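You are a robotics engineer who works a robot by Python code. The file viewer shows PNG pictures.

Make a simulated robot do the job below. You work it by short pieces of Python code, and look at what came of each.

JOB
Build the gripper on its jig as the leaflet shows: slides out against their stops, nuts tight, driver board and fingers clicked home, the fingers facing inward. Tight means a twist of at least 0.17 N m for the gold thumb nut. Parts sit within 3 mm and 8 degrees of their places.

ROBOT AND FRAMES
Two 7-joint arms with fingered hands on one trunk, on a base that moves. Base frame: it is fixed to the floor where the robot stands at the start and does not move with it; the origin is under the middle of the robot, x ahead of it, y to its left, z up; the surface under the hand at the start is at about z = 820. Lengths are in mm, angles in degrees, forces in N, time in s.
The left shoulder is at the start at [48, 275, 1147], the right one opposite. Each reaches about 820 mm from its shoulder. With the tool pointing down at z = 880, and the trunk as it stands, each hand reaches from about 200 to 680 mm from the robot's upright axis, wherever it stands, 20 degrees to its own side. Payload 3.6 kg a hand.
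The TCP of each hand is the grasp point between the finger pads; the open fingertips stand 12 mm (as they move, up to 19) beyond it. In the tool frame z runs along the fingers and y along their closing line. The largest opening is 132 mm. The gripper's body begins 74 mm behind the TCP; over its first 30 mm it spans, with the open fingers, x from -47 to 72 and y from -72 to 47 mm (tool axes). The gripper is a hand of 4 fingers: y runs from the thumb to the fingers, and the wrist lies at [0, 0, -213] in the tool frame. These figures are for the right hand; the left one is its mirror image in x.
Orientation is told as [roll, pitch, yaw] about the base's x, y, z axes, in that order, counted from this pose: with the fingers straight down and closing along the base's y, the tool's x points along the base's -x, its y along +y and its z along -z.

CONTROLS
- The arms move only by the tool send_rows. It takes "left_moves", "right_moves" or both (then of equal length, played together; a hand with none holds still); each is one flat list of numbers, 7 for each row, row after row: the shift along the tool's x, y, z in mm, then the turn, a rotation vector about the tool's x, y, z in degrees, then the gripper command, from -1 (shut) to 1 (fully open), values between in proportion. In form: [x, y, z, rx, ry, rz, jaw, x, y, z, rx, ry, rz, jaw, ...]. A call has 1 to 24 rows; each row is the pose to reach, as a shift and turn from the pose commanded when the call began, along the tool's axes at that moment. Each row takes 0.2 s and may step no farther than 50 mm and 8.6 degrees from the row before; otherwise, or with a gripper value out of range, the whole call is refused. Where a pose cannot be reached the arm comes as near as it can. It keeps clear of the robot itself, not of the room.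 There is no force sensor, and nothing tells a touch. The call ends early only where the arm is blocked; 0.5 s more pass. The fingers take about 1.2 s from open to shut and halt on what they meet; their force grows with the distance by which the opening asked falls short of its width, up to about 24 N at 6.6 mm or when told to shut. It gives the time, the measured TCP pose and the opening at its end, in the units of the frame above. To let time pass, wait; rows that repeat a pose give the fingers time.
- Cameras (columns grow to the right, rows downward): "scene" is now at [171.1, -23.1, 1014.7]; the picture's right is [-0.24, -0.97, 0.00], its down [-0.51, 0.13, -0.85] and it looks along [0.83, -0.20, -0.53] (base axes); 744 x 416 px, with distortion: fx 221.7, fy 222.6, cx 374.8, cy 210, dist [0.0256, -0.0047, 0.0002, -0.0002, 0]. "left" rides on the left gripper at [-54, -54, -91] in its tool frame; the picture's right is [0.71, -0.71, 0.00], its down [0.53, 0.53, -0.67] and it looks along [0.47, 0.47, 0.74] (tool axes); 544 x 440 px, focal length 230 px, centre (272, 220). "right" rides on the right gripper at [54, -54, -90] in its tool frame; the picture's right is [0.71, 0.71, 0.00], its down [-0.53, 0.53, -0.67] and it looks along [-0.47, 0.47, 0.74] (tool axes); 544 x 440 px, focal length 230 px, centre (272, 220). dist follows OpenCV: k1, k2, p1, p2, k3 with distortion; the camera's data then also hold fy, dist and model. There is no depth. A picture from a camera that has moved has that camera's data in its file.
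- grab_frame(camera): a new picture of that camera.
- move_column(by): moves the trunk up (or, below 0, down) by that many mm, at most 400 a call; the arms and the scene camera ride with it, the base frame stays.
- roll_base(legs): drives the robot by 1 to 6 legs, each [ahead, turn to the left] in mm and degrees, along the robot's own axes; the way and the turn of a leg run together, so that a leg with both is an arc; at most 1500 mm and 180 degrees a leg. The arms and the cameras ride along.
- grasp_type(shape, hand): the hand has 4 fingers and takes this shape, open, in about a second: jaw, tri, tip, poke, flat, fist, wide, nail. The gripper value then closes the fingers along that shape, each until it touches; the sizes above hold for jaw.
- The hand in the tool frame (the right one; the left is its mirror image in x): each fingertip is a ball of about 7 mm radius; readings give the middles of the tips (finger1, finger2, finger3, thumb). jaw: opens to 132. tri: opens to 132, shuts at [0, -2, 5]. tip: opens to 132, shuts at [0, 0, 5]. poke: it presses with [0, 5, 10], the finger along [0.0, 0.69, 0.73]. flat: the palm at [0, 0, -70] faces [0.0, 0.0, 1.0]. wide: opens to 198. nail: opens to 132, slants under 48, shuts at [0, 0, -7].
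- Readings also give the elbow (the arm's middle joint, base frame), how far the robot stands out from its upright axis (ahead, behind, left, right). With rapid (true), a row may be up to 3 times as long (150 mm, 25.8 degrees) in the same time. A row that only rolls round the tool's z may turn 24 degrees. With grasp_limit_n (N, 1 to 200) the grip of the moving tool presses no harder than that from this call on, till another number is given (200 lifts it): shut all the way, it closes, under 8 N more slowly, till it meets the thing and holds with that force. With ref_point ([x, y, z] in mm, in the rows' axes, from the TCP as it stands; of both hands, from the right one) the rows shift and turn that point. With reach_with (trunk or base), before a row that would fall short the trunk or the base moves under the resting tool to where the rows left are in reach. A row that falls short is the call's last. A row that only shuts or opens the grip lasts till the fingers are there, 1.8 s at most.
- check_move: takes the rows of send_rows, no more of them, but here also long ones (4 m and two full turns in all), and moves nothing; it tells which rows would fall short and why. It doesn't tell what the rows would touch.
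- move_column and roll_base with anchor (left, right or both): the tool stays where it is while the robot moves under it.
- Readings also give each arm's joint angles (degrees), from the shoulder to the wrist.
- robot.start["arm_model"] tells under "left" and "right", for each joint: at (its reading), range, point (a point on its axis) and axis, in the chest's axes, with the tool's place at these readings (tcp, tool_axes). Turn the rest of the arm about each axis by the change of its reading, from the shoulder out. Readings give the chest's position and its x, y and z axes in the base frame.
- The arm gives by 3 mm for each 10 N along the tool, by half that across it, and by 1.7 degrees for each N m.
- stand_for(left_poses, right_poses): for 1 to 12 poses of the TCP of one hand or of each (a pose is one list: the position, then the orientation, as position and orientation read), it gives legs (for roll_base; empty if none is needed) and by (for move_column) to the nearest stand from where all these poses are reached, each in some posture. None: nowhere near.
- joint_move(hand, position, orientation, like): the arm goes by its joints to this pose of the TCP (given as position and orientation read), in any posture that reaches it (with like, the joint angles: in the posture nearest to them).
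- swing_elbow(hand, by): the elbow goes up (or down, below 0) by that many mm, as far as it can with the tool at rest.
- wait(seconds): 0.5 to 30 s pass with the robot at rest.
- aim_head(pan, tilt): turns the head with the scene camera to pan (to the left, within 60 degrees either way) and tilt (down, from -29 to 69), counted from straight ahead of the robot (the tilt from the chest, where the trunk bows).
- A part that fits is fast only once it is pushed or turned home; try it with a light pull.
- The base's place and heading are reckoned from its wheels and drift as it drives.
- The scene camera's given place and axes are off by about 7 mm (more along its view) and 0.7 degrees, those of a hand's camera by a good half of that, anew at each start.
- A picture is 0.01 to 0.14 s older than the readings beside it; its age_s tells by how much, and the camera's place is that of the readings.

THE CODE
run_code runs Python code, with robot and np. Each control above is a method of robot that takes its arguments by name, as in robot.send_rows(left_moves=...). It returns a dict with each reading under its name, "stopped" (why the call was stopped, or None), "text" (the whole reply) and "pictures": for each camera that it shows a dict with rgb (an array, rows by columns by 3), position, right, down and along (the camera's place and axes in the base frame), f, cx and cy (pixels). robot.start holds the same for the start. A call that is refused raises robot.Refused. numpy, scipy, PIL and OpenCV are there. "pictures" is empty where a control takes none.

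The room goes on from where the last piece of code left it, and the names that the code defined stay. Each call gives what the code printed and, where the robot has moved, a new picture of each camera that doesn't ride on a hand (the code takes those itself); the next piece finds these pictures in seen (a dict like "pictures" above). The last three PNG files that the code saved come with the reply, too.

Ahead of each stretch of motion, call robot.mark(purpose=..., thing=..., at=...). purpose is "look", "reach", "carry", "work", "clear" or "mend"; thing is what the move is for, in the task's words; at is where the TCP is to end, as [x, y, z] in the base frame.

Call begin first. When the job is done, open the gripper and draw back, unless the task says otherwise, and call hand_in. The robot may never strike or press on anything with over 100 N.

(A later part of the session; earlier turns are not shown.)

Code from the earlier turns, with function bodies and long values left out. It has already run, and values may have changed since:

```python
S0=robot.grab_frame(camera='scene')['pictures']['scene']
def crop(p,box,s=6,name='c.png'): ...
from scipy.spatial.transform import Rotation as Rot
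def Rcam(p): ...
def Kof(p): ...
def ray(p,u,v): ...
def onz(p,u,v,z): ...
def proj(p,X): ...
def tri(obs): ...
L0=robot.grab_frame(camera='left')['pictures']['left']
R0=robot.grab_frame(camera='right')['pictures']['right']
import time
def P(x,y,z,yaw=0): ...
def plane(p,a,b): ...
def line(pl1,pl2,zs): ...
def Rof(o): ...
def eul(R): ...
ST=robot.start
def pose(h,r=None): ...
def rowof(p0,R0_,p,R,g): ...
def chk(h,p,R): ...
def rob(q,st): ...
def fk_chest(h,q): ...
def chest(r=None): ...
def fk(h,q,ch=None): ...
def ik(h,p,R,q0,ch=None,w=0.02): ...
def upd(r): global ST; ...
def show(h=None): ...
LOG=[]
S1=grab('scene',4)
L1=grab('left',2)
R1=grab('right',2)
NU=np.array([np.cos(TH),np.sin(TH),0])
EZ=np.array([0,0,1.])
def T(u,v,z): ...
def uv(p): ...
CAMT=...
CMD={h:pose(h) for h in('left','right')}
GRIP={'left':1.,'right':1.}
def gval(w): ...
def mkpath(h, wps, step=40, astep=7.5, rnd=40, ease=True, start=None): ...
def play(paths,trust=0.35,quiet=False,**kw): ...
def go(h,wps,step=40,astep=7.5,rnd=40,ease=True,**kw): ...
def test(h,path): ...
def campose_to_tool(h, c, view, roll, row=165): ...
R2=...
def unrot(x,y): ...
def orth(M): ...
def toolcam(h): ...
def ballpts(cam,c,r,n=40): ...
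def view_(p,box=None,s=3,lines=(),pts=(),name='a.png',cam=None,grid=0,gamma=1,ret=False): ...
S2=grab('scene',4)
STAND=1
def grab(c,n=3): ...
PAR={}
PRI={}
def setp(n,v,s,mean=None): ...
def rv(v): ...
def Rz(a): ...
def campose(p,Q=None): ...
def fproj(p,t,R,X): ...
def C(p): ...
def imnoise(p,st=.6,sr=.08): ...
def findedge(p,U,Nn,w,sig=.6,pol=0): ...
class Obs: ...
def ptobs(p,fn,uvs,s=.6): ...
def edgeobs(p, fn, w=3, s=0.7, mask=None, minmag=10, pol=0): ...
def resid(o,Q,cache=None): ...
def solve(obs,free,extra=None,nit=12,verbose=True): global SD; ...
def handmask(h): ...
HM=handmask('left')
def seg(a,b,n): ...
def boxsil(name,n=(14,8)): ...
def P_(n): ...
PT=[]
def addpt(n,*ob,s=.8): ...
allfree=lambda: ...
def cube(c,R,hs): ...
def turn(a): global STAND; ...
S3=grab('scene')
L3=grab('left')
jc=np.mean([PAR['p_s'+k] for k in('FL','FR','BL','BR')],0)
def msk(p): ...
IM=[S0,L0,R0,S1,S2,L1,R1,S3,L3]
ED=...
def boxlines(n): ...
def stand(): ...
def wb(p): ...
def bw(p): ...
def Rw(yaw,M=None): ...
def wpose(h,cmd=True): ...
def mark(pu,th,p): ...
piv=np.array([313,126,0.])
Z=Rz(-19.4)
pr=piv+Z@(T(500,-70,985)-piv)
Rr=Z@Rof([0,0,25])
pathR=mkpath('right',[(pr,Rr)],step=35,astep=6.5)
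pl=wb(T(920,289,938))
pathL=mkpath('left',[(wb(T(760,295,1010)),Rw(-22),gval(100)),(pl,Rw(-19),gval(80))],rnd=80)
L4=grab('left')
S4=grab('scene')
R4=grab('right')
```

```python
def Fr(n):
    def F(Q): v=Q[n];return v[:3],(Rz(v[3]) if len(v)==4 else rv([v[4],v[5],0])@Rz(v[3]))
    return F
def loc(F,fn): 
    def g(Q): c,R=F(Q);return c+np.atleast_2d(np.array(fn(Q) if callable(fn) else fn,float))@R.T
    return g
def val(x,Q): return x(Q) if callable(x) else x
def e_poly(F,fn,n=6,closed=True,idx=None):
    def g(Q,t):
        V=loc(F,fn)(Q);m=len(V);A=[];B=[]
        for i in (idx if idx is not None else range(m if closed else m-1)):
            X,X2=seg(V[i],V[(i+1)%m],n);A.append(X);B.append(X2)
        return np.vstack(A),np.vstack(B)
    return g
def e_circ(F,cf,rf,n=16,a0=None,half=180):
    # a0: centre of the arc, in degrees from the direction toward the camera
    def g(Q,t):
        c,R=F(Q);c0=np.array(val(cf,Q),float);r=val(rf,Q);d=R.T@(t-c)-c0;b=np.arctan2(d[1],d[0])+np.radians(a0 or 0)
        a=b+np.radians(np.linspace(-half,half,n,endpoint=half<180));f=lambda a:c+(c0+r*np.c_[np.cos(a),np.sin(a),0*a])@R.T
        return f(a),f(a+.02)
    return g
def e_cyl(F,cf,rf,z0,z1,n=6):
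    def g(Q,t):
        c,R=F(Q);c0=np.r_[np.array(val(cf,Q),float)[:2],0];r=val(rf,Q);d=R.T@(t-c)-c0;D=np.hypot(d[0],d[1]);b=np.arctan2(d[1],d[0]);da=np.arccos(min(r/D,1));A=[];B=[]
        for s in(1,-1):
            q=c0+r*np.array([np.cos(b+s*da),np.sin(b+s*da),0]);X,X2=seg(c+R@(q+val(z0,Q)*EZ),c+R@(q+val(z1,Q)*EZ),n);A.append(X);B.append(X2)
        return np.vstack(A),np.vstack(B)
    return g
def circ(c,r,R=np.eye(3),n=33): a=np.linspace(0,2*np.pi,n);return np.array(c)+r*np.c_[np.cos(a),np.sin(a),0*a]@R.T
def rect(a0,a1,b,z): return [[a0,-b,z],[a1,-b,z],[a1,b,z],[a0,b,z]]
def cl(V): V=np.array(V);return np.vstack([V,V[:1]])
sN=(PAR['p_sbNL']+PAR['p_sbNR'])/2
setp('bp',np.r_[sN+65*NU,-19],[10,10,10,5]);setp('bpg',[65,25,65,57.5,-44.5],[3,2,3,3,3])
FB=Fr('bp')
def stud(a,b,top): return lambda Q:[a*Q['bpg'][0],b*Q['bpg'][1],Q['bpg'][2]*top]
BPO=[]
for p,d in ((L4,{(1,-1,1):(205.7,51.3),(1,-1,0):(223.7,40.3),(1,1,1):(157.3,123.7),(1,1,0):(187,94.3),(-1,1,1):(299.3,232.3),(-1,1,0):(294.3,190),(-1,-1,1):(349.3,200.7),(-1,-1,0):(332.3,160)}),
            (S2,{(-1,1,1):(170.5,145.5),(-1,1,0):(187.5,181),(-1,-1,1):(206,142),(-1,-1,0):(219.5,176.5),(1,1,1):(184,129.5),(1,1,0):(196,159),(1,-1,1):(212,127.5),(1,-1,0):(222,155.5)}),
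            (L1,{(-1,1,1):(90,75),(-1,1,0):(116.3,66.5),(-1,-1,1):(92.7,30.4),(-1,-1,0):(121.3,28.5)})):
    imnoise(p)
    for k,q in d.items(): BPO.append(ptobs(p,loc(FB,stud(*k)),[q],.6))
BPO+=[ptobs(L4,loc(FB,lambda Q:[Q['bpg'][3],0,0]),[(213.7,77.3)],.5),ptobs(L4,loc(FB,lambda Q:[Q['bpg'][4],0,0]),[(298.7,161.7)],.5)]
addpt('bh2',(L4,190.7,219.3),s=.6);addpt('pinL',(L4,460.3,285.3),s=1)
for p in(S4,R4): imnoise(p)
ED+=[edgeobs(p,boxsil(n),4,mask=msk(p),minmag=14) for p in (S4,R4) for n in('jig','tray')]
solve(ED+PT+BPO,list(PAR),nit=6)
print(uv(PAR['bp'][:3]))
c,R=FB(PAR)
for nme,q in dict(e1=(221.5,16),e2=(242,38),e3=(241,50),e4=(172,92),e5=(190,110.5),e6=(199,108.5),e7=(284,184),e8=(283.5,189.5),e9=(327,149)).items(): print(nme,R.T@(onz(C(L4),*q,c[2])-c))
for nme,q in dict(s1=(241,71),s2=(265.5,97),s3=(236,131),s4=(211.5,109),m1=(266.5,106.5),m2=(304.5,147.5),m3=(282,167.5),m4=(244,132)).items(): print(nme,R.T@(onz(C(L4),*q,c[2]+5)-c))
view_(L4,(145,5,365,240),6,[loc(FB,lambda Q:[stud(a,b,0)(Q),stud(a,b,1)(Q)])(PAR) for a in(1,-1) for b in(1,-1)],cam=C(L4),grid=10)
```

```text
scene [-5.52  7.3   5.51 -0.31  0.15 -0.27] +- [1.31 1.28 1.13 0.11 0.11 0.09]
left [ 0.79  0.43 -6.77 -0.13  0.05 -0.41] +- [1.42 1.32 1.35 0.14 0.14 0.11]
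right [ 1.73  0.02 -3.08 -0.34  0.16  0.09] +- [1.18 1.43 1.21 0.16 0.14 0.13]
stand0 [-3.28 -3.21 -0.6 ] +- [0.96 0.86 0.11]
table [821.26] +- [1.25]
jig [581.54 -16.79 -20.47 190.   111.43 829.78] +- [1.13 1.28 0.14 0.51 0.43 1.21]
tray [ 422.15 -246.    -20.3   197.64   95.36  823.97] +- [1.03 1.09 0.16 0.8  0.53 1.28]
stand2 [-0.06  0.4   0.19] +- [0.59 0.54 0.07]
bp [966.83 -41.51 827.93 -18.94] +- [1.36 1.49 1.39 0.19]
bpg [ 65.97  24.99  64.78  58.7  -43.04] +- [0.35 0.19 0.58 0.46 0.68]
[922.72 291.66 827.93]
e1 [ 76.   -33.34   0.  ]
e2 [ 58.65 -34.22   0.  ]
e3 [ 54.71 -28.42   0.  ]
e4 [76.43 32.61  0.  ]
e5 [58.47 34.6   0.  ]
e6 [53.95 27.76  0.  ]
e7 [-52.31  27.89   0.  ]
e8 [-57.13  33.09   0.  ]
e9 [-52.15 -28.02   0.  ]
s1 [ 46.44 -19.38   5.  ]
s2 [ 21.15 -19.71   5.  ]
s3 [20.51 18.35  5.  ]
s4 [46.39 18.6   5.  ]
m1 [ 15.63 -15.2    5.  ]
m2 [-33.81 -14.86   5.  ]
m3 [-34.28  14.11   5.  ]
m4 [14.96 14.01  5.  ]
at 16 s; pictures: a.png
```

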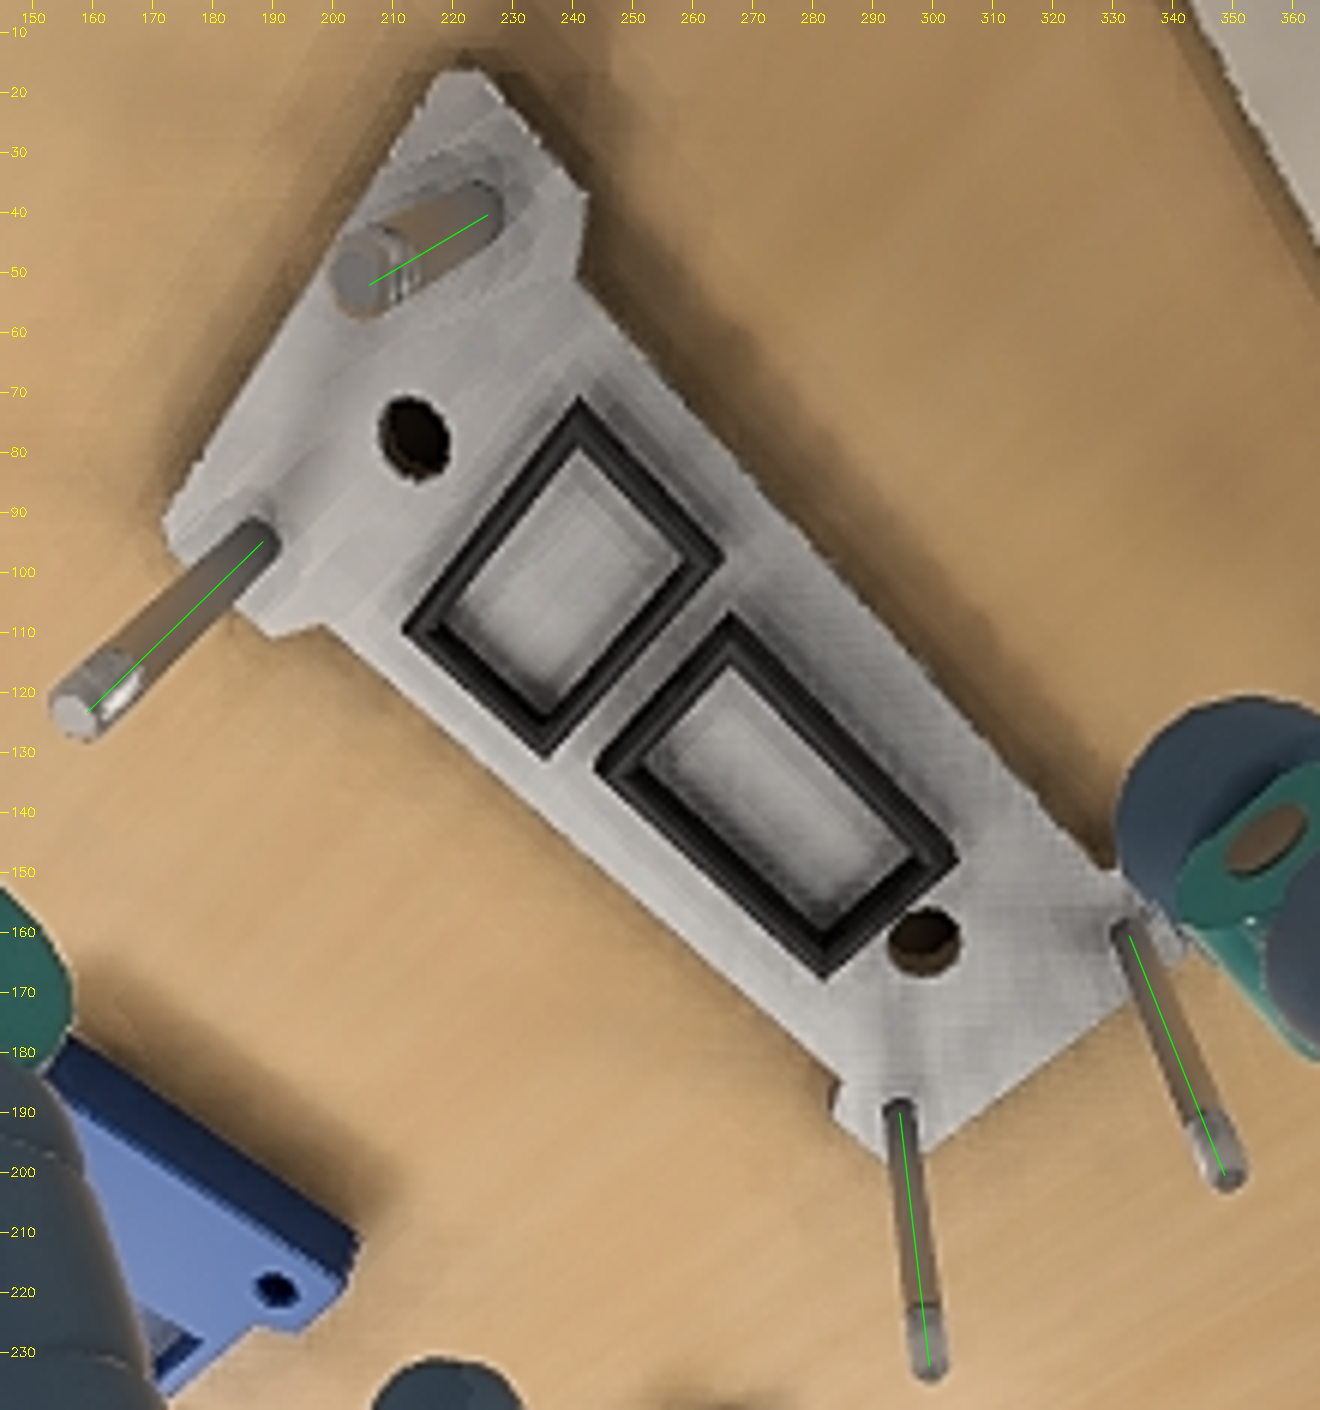

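```python
t,R=wpose('right',False)
view_(S4,(470,0,744,150),5.5,[ballpts(C(S4),t+R@np.array(x),7) for x in ST['right_fingertips']],cam=C(S4),grid=10,gamma=.8)
t,R=wpose('left',False)
view_(S4,(0,0,130,140),7,[ballpts(C(S4),t+R@np.array(x),7) for x in ST['left_fingertips']],cam=C(S4),grid=10,gamma=.8,name='b.png')
print(ST['right_fingertips'])
for p in (L1,L3,L4,R1,R2,R4):
    t,R=pose(p['cam'],p['st']);print(p['cam'],R.T@(p['position']-t),Rot.from_matrix((R@orth(CAMT[p['cam']][1])).T@Rcam(p)).as_rotvec(degrees=True),PAR.get('im%d'%p['id']))
```

```text
[[71.4, -0.7, 4.6], [-0.1, 71.9, 5.0], [-71.1, 0.3, 5.1], [-0.1, -73.0, 5.2]]
left [-54.55 -52.99 -90.29] [ 0.06  0.01 -0.04] [-0.61 -0.06  0.26  0.01  0.08 -0.02]
left [-54.96 -54.24 -90.29] [ 0.02 -0.01  0.07] [ 0.21 -0.32 -0.02 -0.02 -0.04  0.06]
left [-54.17 -51.55 -89.68] [-0.   -0.08  0.01] [ 0.4  -0.05 -0.02  0.   -0.02 -0.02]
right [ 54.44 -54.09 -89.9 ] [-0.03 -0.01 -0.04] [-0.1   0.11 -0.29  0.    0.03 -0.04]
right [ 54.94 -52.26 -92.18] [-0.03  0.15 -0.07] [ 0.19  0.15  0.23  0.02 -0.02  0.01]
right [ 53.95 -54.28 -89.67] [-0.01  0.05  0.01] [-0.04 -0.01  0.09  0.   -0.03  0.05]
at 16 s; pictures: a.png, b.png
```

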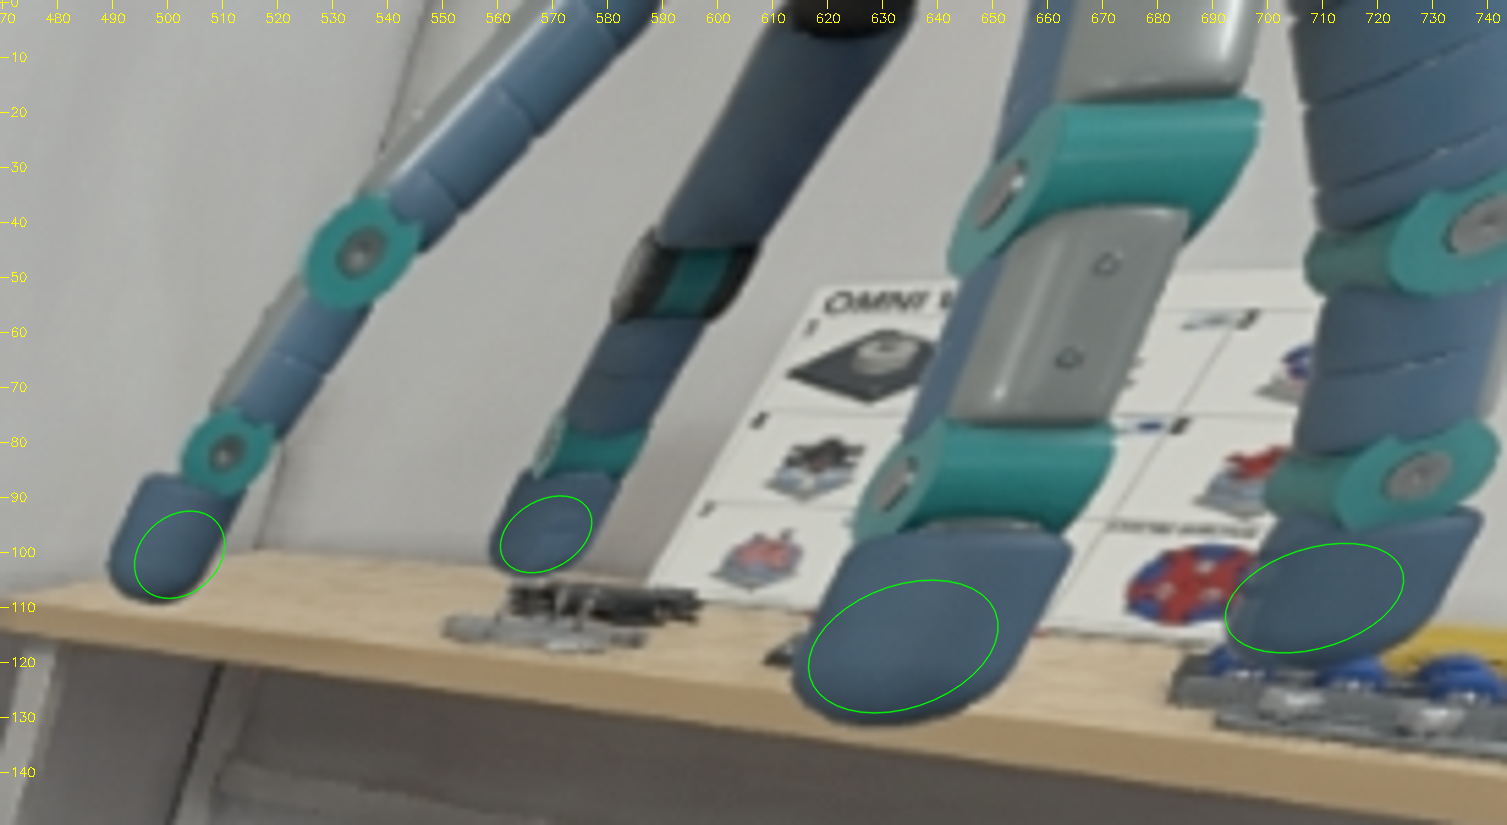

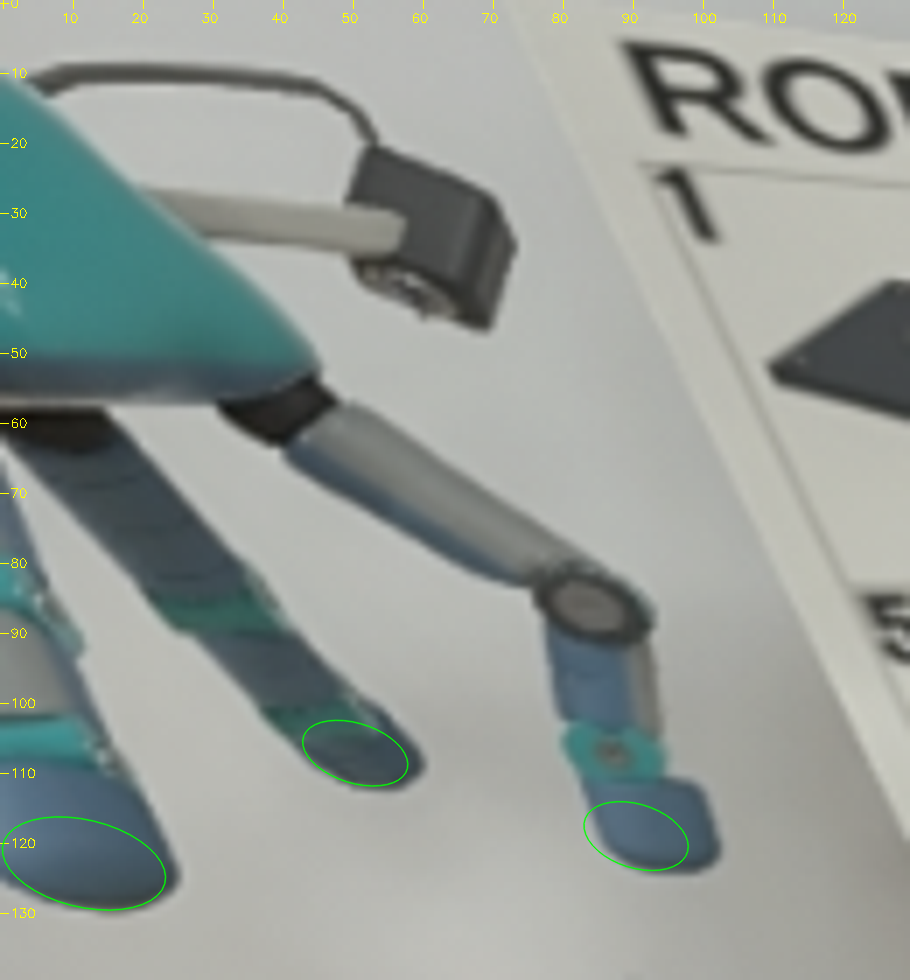

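```python
CAMT={'left':(np.array([-54,-54,-90.4]),orth(CAMT['left'][1])),'right':(np.array([54,-54,-90.4]),orth(CAMT['right'][1]))}
Z6=np.zeros(6)
def toolpose(p,Q=None):
    Q=dict(Q or PAR);Q[p['cam']]=Z6;t,R=campose(p,Q);c,M=CAMT[p['cam']];Rt=R@M.T;return t-Rt@c,Rt
setp('tipg',[8.3,1.3,-.8],[.7,.7,.5])
def e_tip(ph,i,n=9,half=60):
    k='tp%d'%ph['id']
    if k not in PAR: setp(k,np.array(ph['st'][ph['cam']+'_fingertips']).ravel(),.5)
    def g(Q,t):
        c,R=toolpose(ph,Q);x=Q[k][3*i:3*i+3];r,do,dz=Q['tipg'];o=np.r_[x[:2],0];o=o/np.linalg.norm(o);cc=c+R@(x+do*o+dz*EZ)
        d=cc-t;D=np.linalg.norm(d);d/=D;a=R[:,2]-d*(R[:,2]@d);a/=np.linalg.norm(a);b=np.cross(d,a)
        f=lambda an:cc-d*r*r/D+r*np.sqrt(1-(r/D)**2)*(np.outer(np.cos(an),a)+np.outer(np.sin(an),b));an=np.radians(np.linspace(-half,half,n))
        return f(an),f(an+.02)
    return g
setp('bpo',[76,28,2.6,4,5],[1,1,.5,1,1])
def bp_edges(p,F,w,mask=None):
    o=[edgeobs(p,e_cyl(F,stud(a,b,0),lambda Q:Q['bpo'][2],4,52,5),w,mask=mask,minmag=12) for a in(1,-1) for b in(1,-1)]
    return o
def bp_top(p,F,w,mask=None):
    o=[edgeobs(p,e_circ(F,lambda Q,j=j:[Q['bpg'][3+j],0,0],lambda Q,j=j:Q['bpo'][3+j],12),w,mask=mask,minmag=20) for j in(0,1)]
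    o+=[edgeobs(p,e_poly(F,lambda Q:[[-50,Q['bpo'][1],0],[50,Q['bpo'][1],0]],12,False),w,mask=mask)]
    return o
R4['tool']=R4
TIPS=[(L1,L1,(0,1,2,3)),(L4,L4,(1,3)),(R2,R2,(0,1,2,3)),(R4,R4,(0,1,2,3)),(S4,R4,(1,2,3)),(S4,L4,(1,3)),(S2,R2,(1,2))]
for w in (5,2.5):
    TE=[edgeobs(p,e_tip(ph,i),w,minmag=14,s=.6) for p,ph,ii in TIPS for i in ii]
    BE=bp_edges(L4,FB,2.5)+bp_top(L4,FB,2.5)+bp_edges(S4,FB,2)+bp_edges(S2,FB,2)
    t0=time.time();solve(ED+PT+BPO+TE+BE,[k for k in PAR],nit=8,verbose=False);print(time.time()-t0)
for k in('scene','left','right','table','jig','stand2','bp','bpg','bpo','tipg'): print(k,PAR[k],SD[k])
print([(o.p['id'],len(o.U),np.mean(resid(o,PAR)).round(1)) for o in TE+BE if len(o.U)])
for k in PAR:
    if k.startswith('im'): print(k,LOG[int(k[2:])]['cam'],PAR[k])
```

```text
78.21765661239624
74.40835523605347
scene [-6.95  7.51  4.06 -0.32  0.14 -0.32] [0.79 0.79 0.65 0.09 0.08 0.07]
left [-0.71  2.74 -5.23 -0.1   0.17 -0.32] [0.37 0.47 0.6  0.11 0.11 0.08]
right [ 2.91  1.88 -3.   -0.27  0.23  0.05] [0.35 0.48 0.57 0.1  0.1  0.1 ]
table [821.93] [0.74]
jig [581.53 -14.84 -20.43 189.93 111.47 830.28] [0.6  0.64 0.12 0.39 0.39 0.69]
stand2 [-0.36  0.17  0.18] [0.52 0.5  0.07]
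bp [966.13 -39.41 828.79 -18.78] [0.75 0.72 0.89 0.13]
bpg [ 66.03  24.98  64.83  57.98 -43.72] [0.23 0.09 0.53 0.27 0.38]
bpo [76.   27.54  2.91  4.6   6.01] [1.   0.26 0.06 0.15 0.21]
tipg [ 8.62  2.5  -0.73] [0.12 0.25 0.45]
[(1, 9, np.float64(0.0)), (1, 9, np.float64(0.1)), (1, 8, np.float64(0.3)), (1, 4, np.float64(0.1)), (10, 9, np.float64(-0.0)), (10, 5, np.float64(-0.0)), (3, 8, np.float64(-0.0)), (3, 9, np.float64(0.3)), (3, 9, np.float64(-0.0)), (3, 9, np.float64(0.0)), (12, 6, np.float64(-0.0)), (12, 1, np.float64(0.3)), (12, 9, np.float64(-0.0)), (12, 7, np.float64(-0.0)), (11, 9, np.float64(0.0)), (11, 9, np.float64(0.0)), (11, 9, np.float64(0.3)), (11, 9, np.float64(-0.0)), (4, 9, np.float64(-0.0)), (10, 10, np.float64(-0.0)), (10, 9, np.float64(0.0)), (10, 10, np.float64(-0.0)), (10, 10, np.float64(0.0)), (10, 12, np.float64(-0.0)), (10, 12, np.float64(-0.0)), (10, 12, np.float64(-0.0)), (11, 10, np.float64(-0.0)), (11, 9, np.float64(0.0)), (11, 10, np.float64(0.0)), (11, 7, np.float64(-0.1)), (4, 10, np.float64(-0.1)), (4, 10, np.float64(0.0)), (4, 10, np.float64(-0.0)), (4, 6, np.float64(-0.0))]
im0 scene [ 0.44 -0.2  -0.22 -0.03  0.01  0.01]
im1 left [-0.65 -0.34  0.1  -0.02  0.07 -0.  ]
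im5 scene [ 0.17 -0.02  0.01  0.01 -0.02  0.  ]
im7 right [-0.32 -0.27  0.15  0.01  0.01  0.02]
im2 right [-0.25  0.11 -0.34 -0.    0.05 -0.03]
im4 scene [ 0.08 -0.03 -0.03 -0.03  0.02  0.04]
im3 right [ 0.39  0.44  0.28  0.03 -0.03  0.02]
im6 left [ 0.14  0.27  0.09  0.04 -0.02 -0.  ]
im8 scene [-0.31  0.36  0.    0.03 -0.01  0.02]
im9 left [ 0.11 -0.45 -0.04 -0.04 -0.03  0.08]
im10 left [-0.03 -0.19 -0.12 -0.01  0.01 -0.01]
im11 scene [-0.09  0.3   0.03  0.04  0.   -0.07]
im12 right [ 0.31 -0.01  0.26  0.02 -0.06  0.02]
at 16 s; pictures: none, as the robot has not moved
```

```python
def campose_tool(h):
    p=robot.grab_frame(camera=h)['pictures'][h];c,M=CAMT[h];Rt=Rcam(p)@M.T;return p['position']-Rt@c,Rt
ACT={}
_play=play
def play(paths,trust=0.8,quiet=False,**kw):
    r=_play(paths,trust=0,quiet=True,**kw)
    for h in paths:
        p,R=CMD[h];pc,Rc=campose_tool(h);pm,Rm=pose(h);ACT[h]=(pc,Rc)
        er=Rot.from_matrix(Rc@R.T).as_rotvec(degrees=True)
        if not quiet: print(h,'t',ST['t'],'uvz',uv(bw(pc)).round(1),'eul',eul(stand()[0]@Rc).round(1),'err(uvz) cam',uv(pc-p).round(1),'read',uv(pm-p).round(1),er.round(1),'w',ST[h+'_grip_width'],'q',np.round(ST[h+'_joint angles']).astype(int))
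        if trust: CMD[h]=(p+trust*(.8*pc+.2*pm-p),Rot.from_rotvec(np.radians(er)*trust).as_matrix()@R)
    return r
for h in CMD: CMD[h]=campose_tool(h)
c,R=FB(PAR);g=c+R@[1,0,0];g[2]=836
mark('reach','base plate with studs',wb(g))
go('left',[(wb(g+[0,0,60]),Rw(PAR['bp'][3]),gval(78)),(wb(g),None,gval(72))],step=28,rnd=20)
L5=grab('left');S5=grab('scene');print(ST['left_fingertips'])
def bplines(F):
    ls=[loc(F,lambda Q:[stud(a,b,0)(Q),stud(a,b,1)(Q)])(PAR) for a in(1,-1) for b in(1,-1)];c,R=F(PAR)
    ls+=[loc(F,cl([[76,-34,0],[76,34,0],[58,34,0],[53,28,0],[-53,28,0],[-58,34,0],[-76,34,0],[-76,-34,0],[-58,-34,0],[-53,-28,0],[53,-28,0],[58,-34,0]]))(PAR)]
    return ls+[circ(c+R@[PAR['bpg'][3+j],0,0],PAR['bpo'][3+j],R) for j in(0,1)]
view_(L5,(0,0,544,330),2.5,bplines(FB),cam=C(L5))
view_(S5,(0,100,160,240),6,bplines(FB),cam=C(S5),name='b.png')
```

```text
left t 17.1 uvz [921.2 290.6 835.5] eul [ -0.1   0.1 -18.7] err(uvz) cam [-1.1 -2.8 -0.5] read [-0.3 -3.1  0.7] [-0.1  0.1  0.1] w 71.5 q [ 77  42 -78  40 -86  79 -50]
[[-94.6, 0.7, -7.8], [0.4, 42.0, 5.0], [93.4, 0.1, -8.3], [0.0, -41.9, 4.5]]
at 17 s; pictures: scene, a.png, b.png
```

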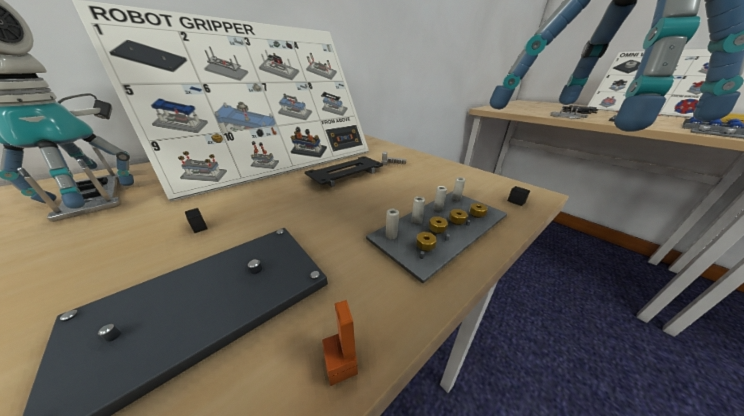

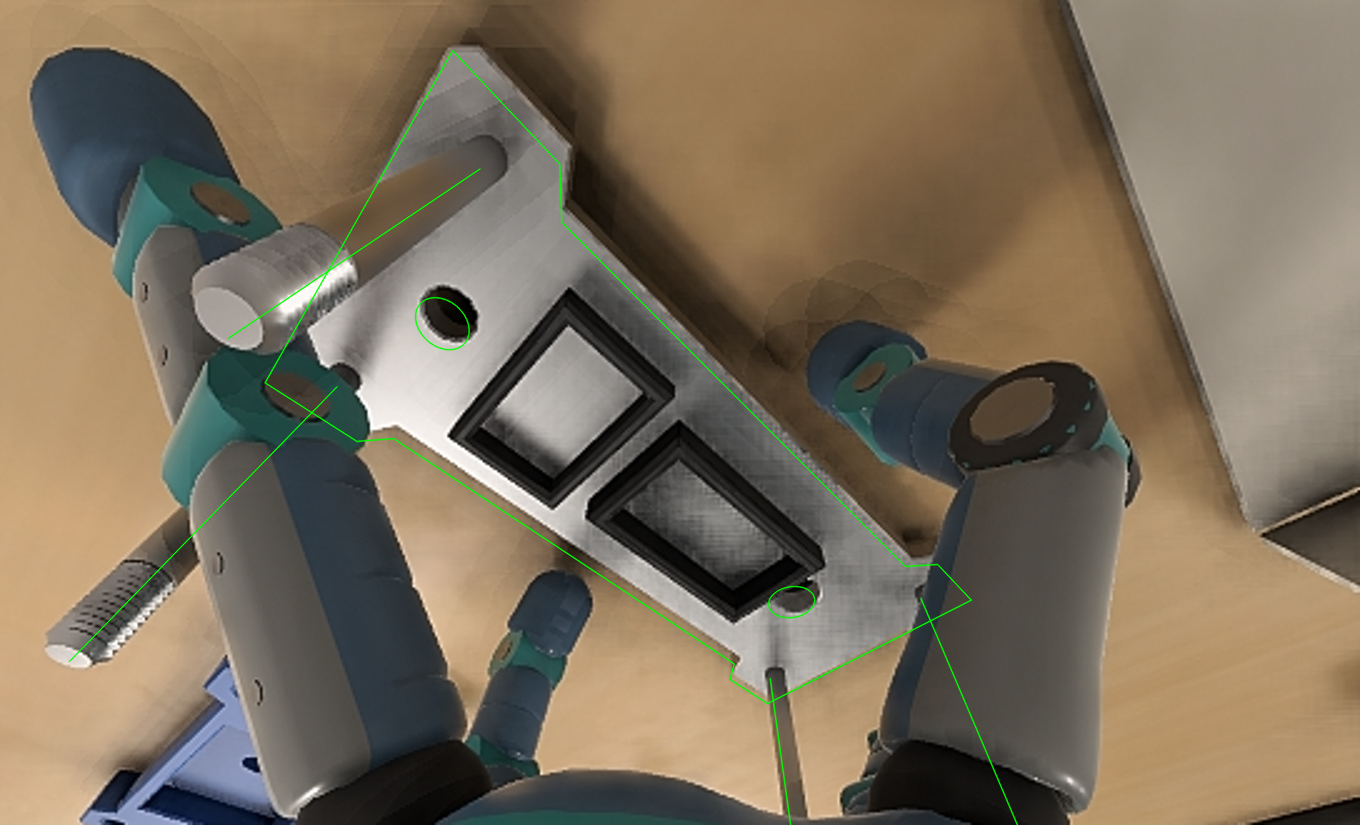

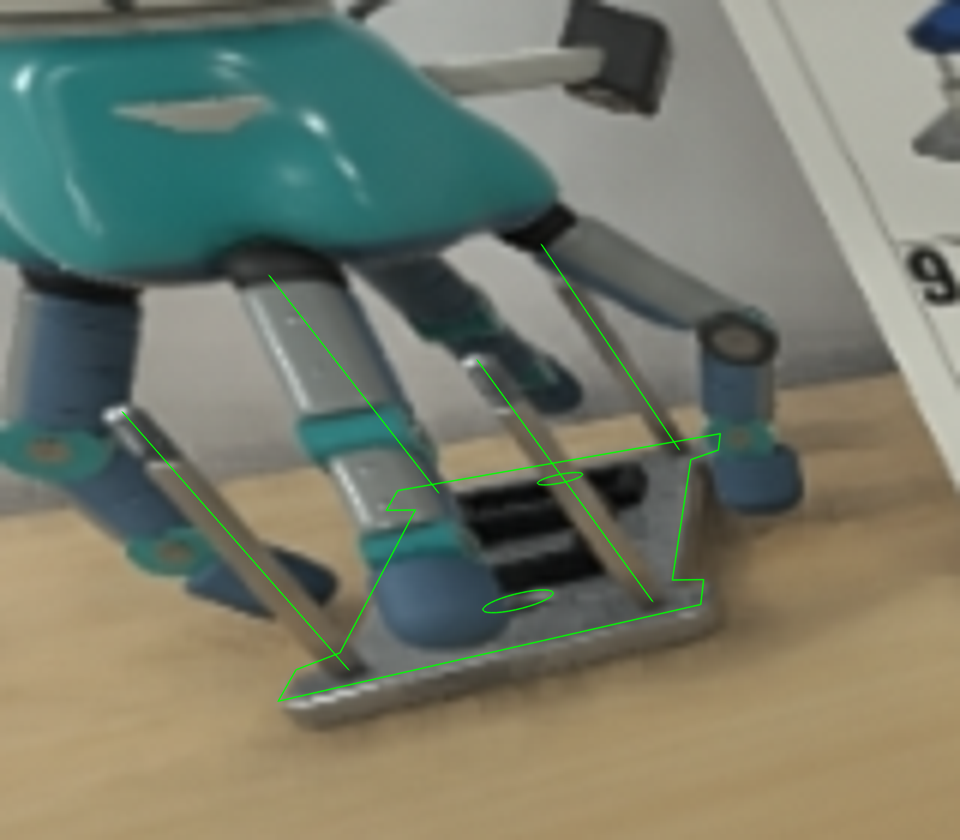

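```python
def imnoise(p,st=.9,sr=.1):
    if 'im%d'%p['id'] not in PAR: setp('im%d'%p['id'],np.zeros(6),[st]*3+[sr]*3)
for k in PAR:
    if k.startswith('im'): PRI[k]=(np.zeros(6),np.array([.9]*3+[.1]*3))
def px(X,Y,s,box=(0,0)): return ((X+.5)/s-.5+box[0],(Y+.5)/s-.5+box[1])
imnoise(L5);imnoise(S5)
B5=[ptobs(L5,loc(FB,stud(1,-1,1)),[px(228,317,2.5)],1.),ptobs(L5,loc(FB,stud(1,1,1)),[px(69,657,2.5)],1.),ptobs(L5,loc(FB,lambda Q:[Q['bpg'][3],0,0]),[px(449,314,2.5)],.6)]
solve(B5,['im%d'%L5['id']]);print(PAR['im%d'%L5['id']])
B5+=bp_top(L5,FB,3)+[edgeobs(L5,e_cyl(FB,stud(1,-1,0),lambda Q:Q['bpo'][2],3,50,8),4),edgeobs(L5,e_cyl(FB,stud(-1,1,0),lambda Q:Q['bpo'][2],3,35,6),3)]
fr=['bp','bpg','bpo']+['im%d'%p['id'] for p in(L4,L5)]
solve(B5+BE+BPO,fr);print([PAR[k] for k in fr[3:]])
t,R=toolpose(L5);c,Rb=FB(PAR);print('TCP in plate frame',Rb.T@(t-c),eul(R))
view_(L5,(60,0,400,300),4,bplines(FB),cam=C(L5))
```

```text
[ 0.22  1.69 -0.25  0.05 -0.01 -0.03]
bp [966.11 -39.43 828.05 -18.77] +- [0.39 0.11 0.49 0.07]
bpg [ 66.01  24.98  65.96  57.93 -43.86] +- [0.2  0.08 0.35 0.2  0.32]
bpo [76.   27.43  2.91  4.72  5.95] +- [1.   0.19 0.04 0.08 0.15]
[array([-0.06, -0.1 , -0.45, -0.06,  0.03, -0.02]), array([ 0.45,  1.77,  0.1 ,  0.04, -0.04, -0.03])]
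TCP in plate frame [-0.23 -0.83  7.57] [ -0.05   0.07 -18.74]
at 17 s; pictures: a.png
```

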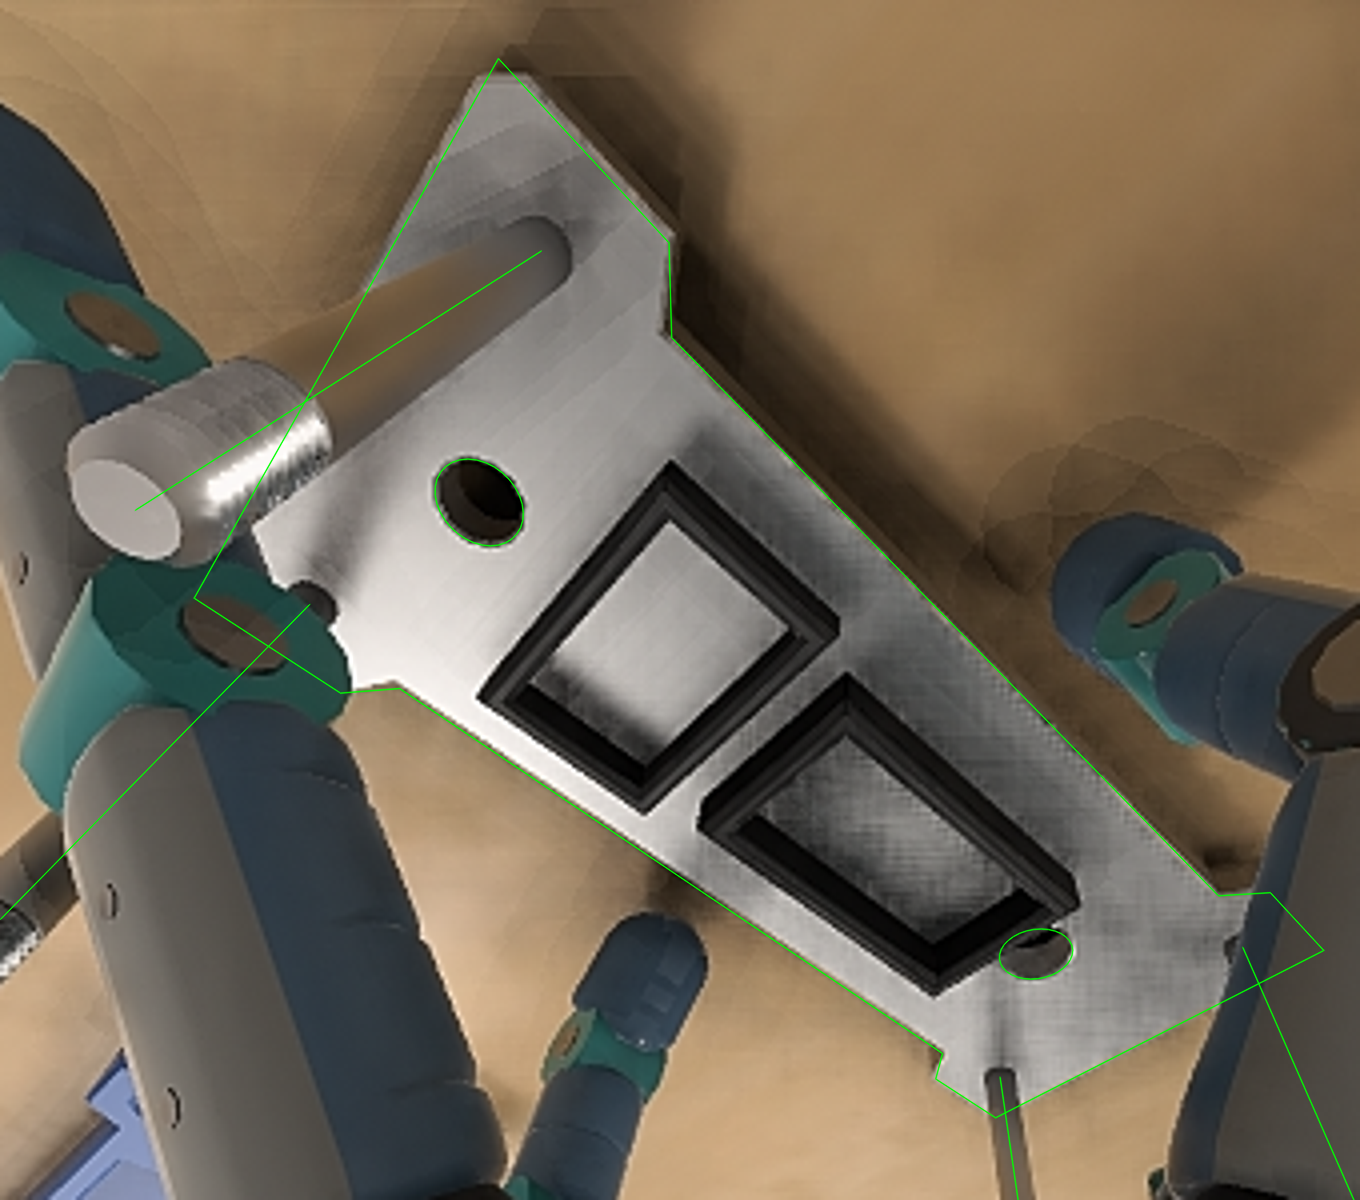

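```python
def setcmd(h,p): t,R=toolpose(p);CMD[h]=(wb(t),stand()[0].T@R)
def rel(h,d=(0,0,0),yaw=0,g=None):
    # waypoint: world shift d, turn about the vertical
    p,R=CMD[h];return (p+stand()[0].T@np.array(d,float),Rz(yaw)@R,GRIP[h] if g is None else g)
play.__defaults__=(0.3,False)
setcmd('left',L5)
c,Rb=FB(PAR)
w=rel('left',Rb@[1,.8,-1.7],g=gval(66))
play({'left':[w,(w[0],w[1],-1)]},trust=0)
print(ST['left_fingertips'])
L6=grab('left')
mark('carry','base plate with studs',wb(T(552,181,850)))
play({'left':[rel('left',[0,0,z]) for z in(4,12,22,30)]},trust=0)
print(ST['left_fingertips'])
L7=grab('left');S7=grab('scene')
view_(L7,(0,0,544,330),2.5,bplines(lambda Q:(FB(Q)[0]+[0,0,30],FB(Q)[1])),cam=C(L7))
```

```text
left t 18.8 uvz [922.6 291.8 837.1] eul [ -0.   -0.  -18.7] err(uvz) cam [ 0.5 -1.6  3.2] read [ 0.2 -1.   2.9] [-0.  -0.1  0.1] w 48.7 q [ 78  42 -78  38 -86  79 -50]
[[-88.0, -0.5, -2.7], [-0.3, 28.1, 3.8], [84.8, 0.6, -0.2], [0.0, -26.4, 3.7]]
left t 20.8 uvz [923.4 292.2 864.8] eul [ -0.1   0.1 -18.7] err(uvz) cam [ 1.3 -1.2  0.9] read [-0.1 -2.8  0.1] [-0.  0.  0.] w 47.6 q [ 80  44 -78  42 -85  82 -49]
[[-76.8, 0.1, 3.0], [-0.3, 28.1, 3.8], [76.2, 0.1, 4.0], [0.0, -26.4, 3.7]]
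at 21 s; pictures: scene, a.png
```

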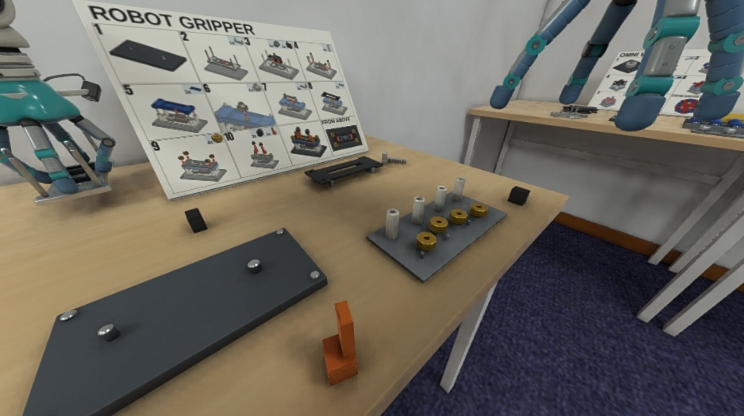

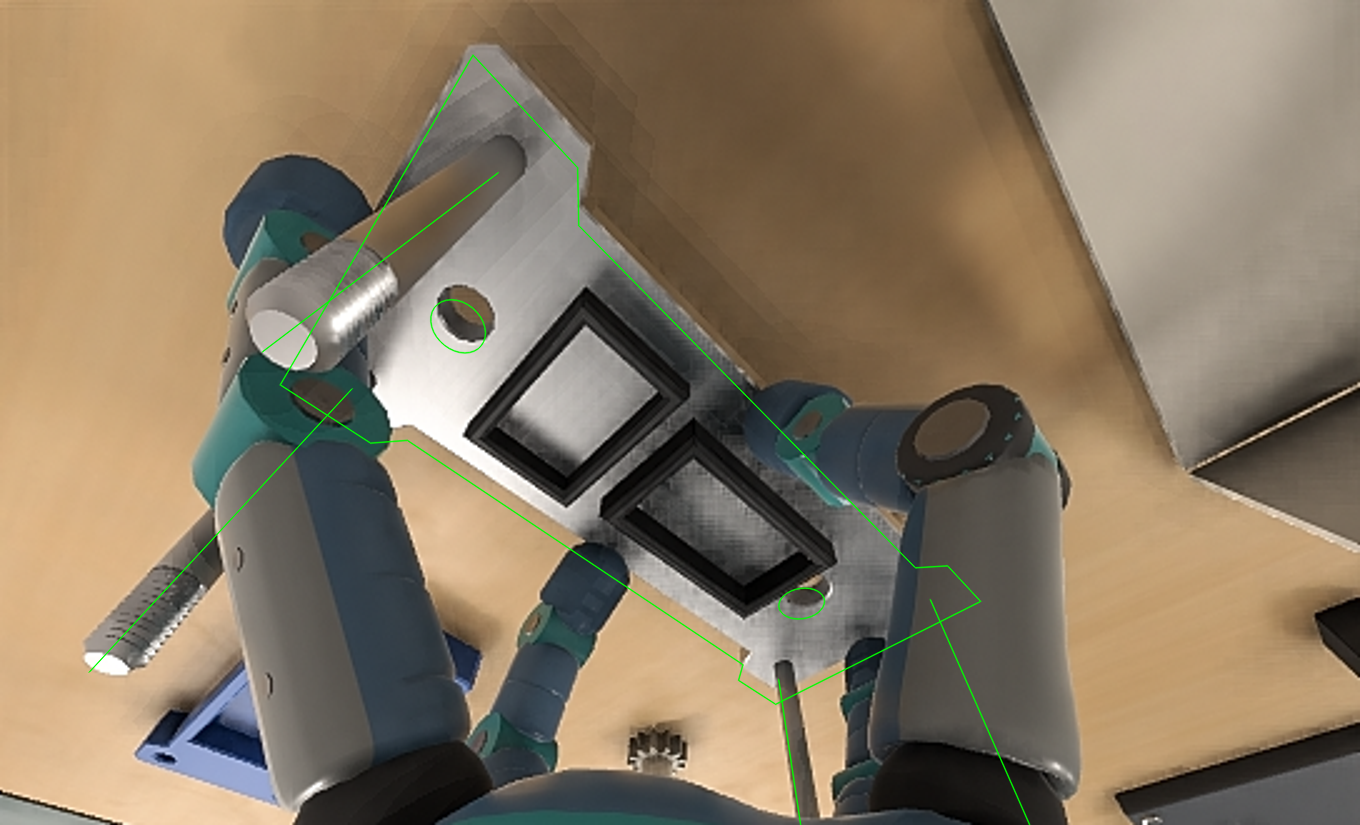

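```python
t,R=toolpose(L7)
view_(S7,(0,120,130,230),9,[ballpts(C(S7),t+R@np.array(x),7) for x in ST['left_fingertips']],cam=C(S7),gamma=.8)
view_(L7,(70,40,430,300),4,[ballpts(C(L7),t+R@np.array(x),7) for x in ST['left_fingertips']],cam=C(L7),gamma=.7,name='b.png')
print(ST['text'])
```

```text
t: 20.8
left_position: [966.0, -43.7, 864.0]
left_orientation: [-0.1, 0.0, -18.8]
left_grip_width: 47.6
left_shape: tip
left_fingertips: [[-76.8, 0.1, 3.0], [-0.3, 28.1, 3.8], [76.2, 0.1, 4.0], [0.0, -26.4, 3.7]]
left_joint angles: [79.6, 44.1, -77.8, 41.8, -85.4, 81.8, -48.6]
left_elbow: [799.8, 192.1, 1118.8]
right_position: [318.0, -258.9, 985.4]
right_orientation: [0.1, -0.4, 5.6]
right_grip_width: 132.0
right_shape: jaw
right_fingertips: [[71.4, -0.7, 4.6], [-0.1, 71.9, 5.0], [-71.1, 0.3, 5.1], [-0.1, -73.0, 5.2]]
right_joint angles: [73.8, 74.3, -54.1, 131.9, -78.9, 94.7, 111.7]
right_elbow: [48.5, -366.9, 1169.1]
left joints allow a turn about the tool's z of: [120.0, -220.0]
trunk travel left (down, up): [-398.0, 277.0]
robot x, y, heading: [276.8, 165.4, -47.4]
stands out: [723.0, 258.0, 463.0, 590.0]
chest position: [283.0, 158.9, 1123.7]
chest axes: [[0.6775, -0.7345, -0.039], [0.735, 0.678, -0.0001], [0.0265, -0.0286, 0.9992]]
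head pan, tilt: [-13.8, 31.6]
at 21 s; pictures: a.png, b.png
```

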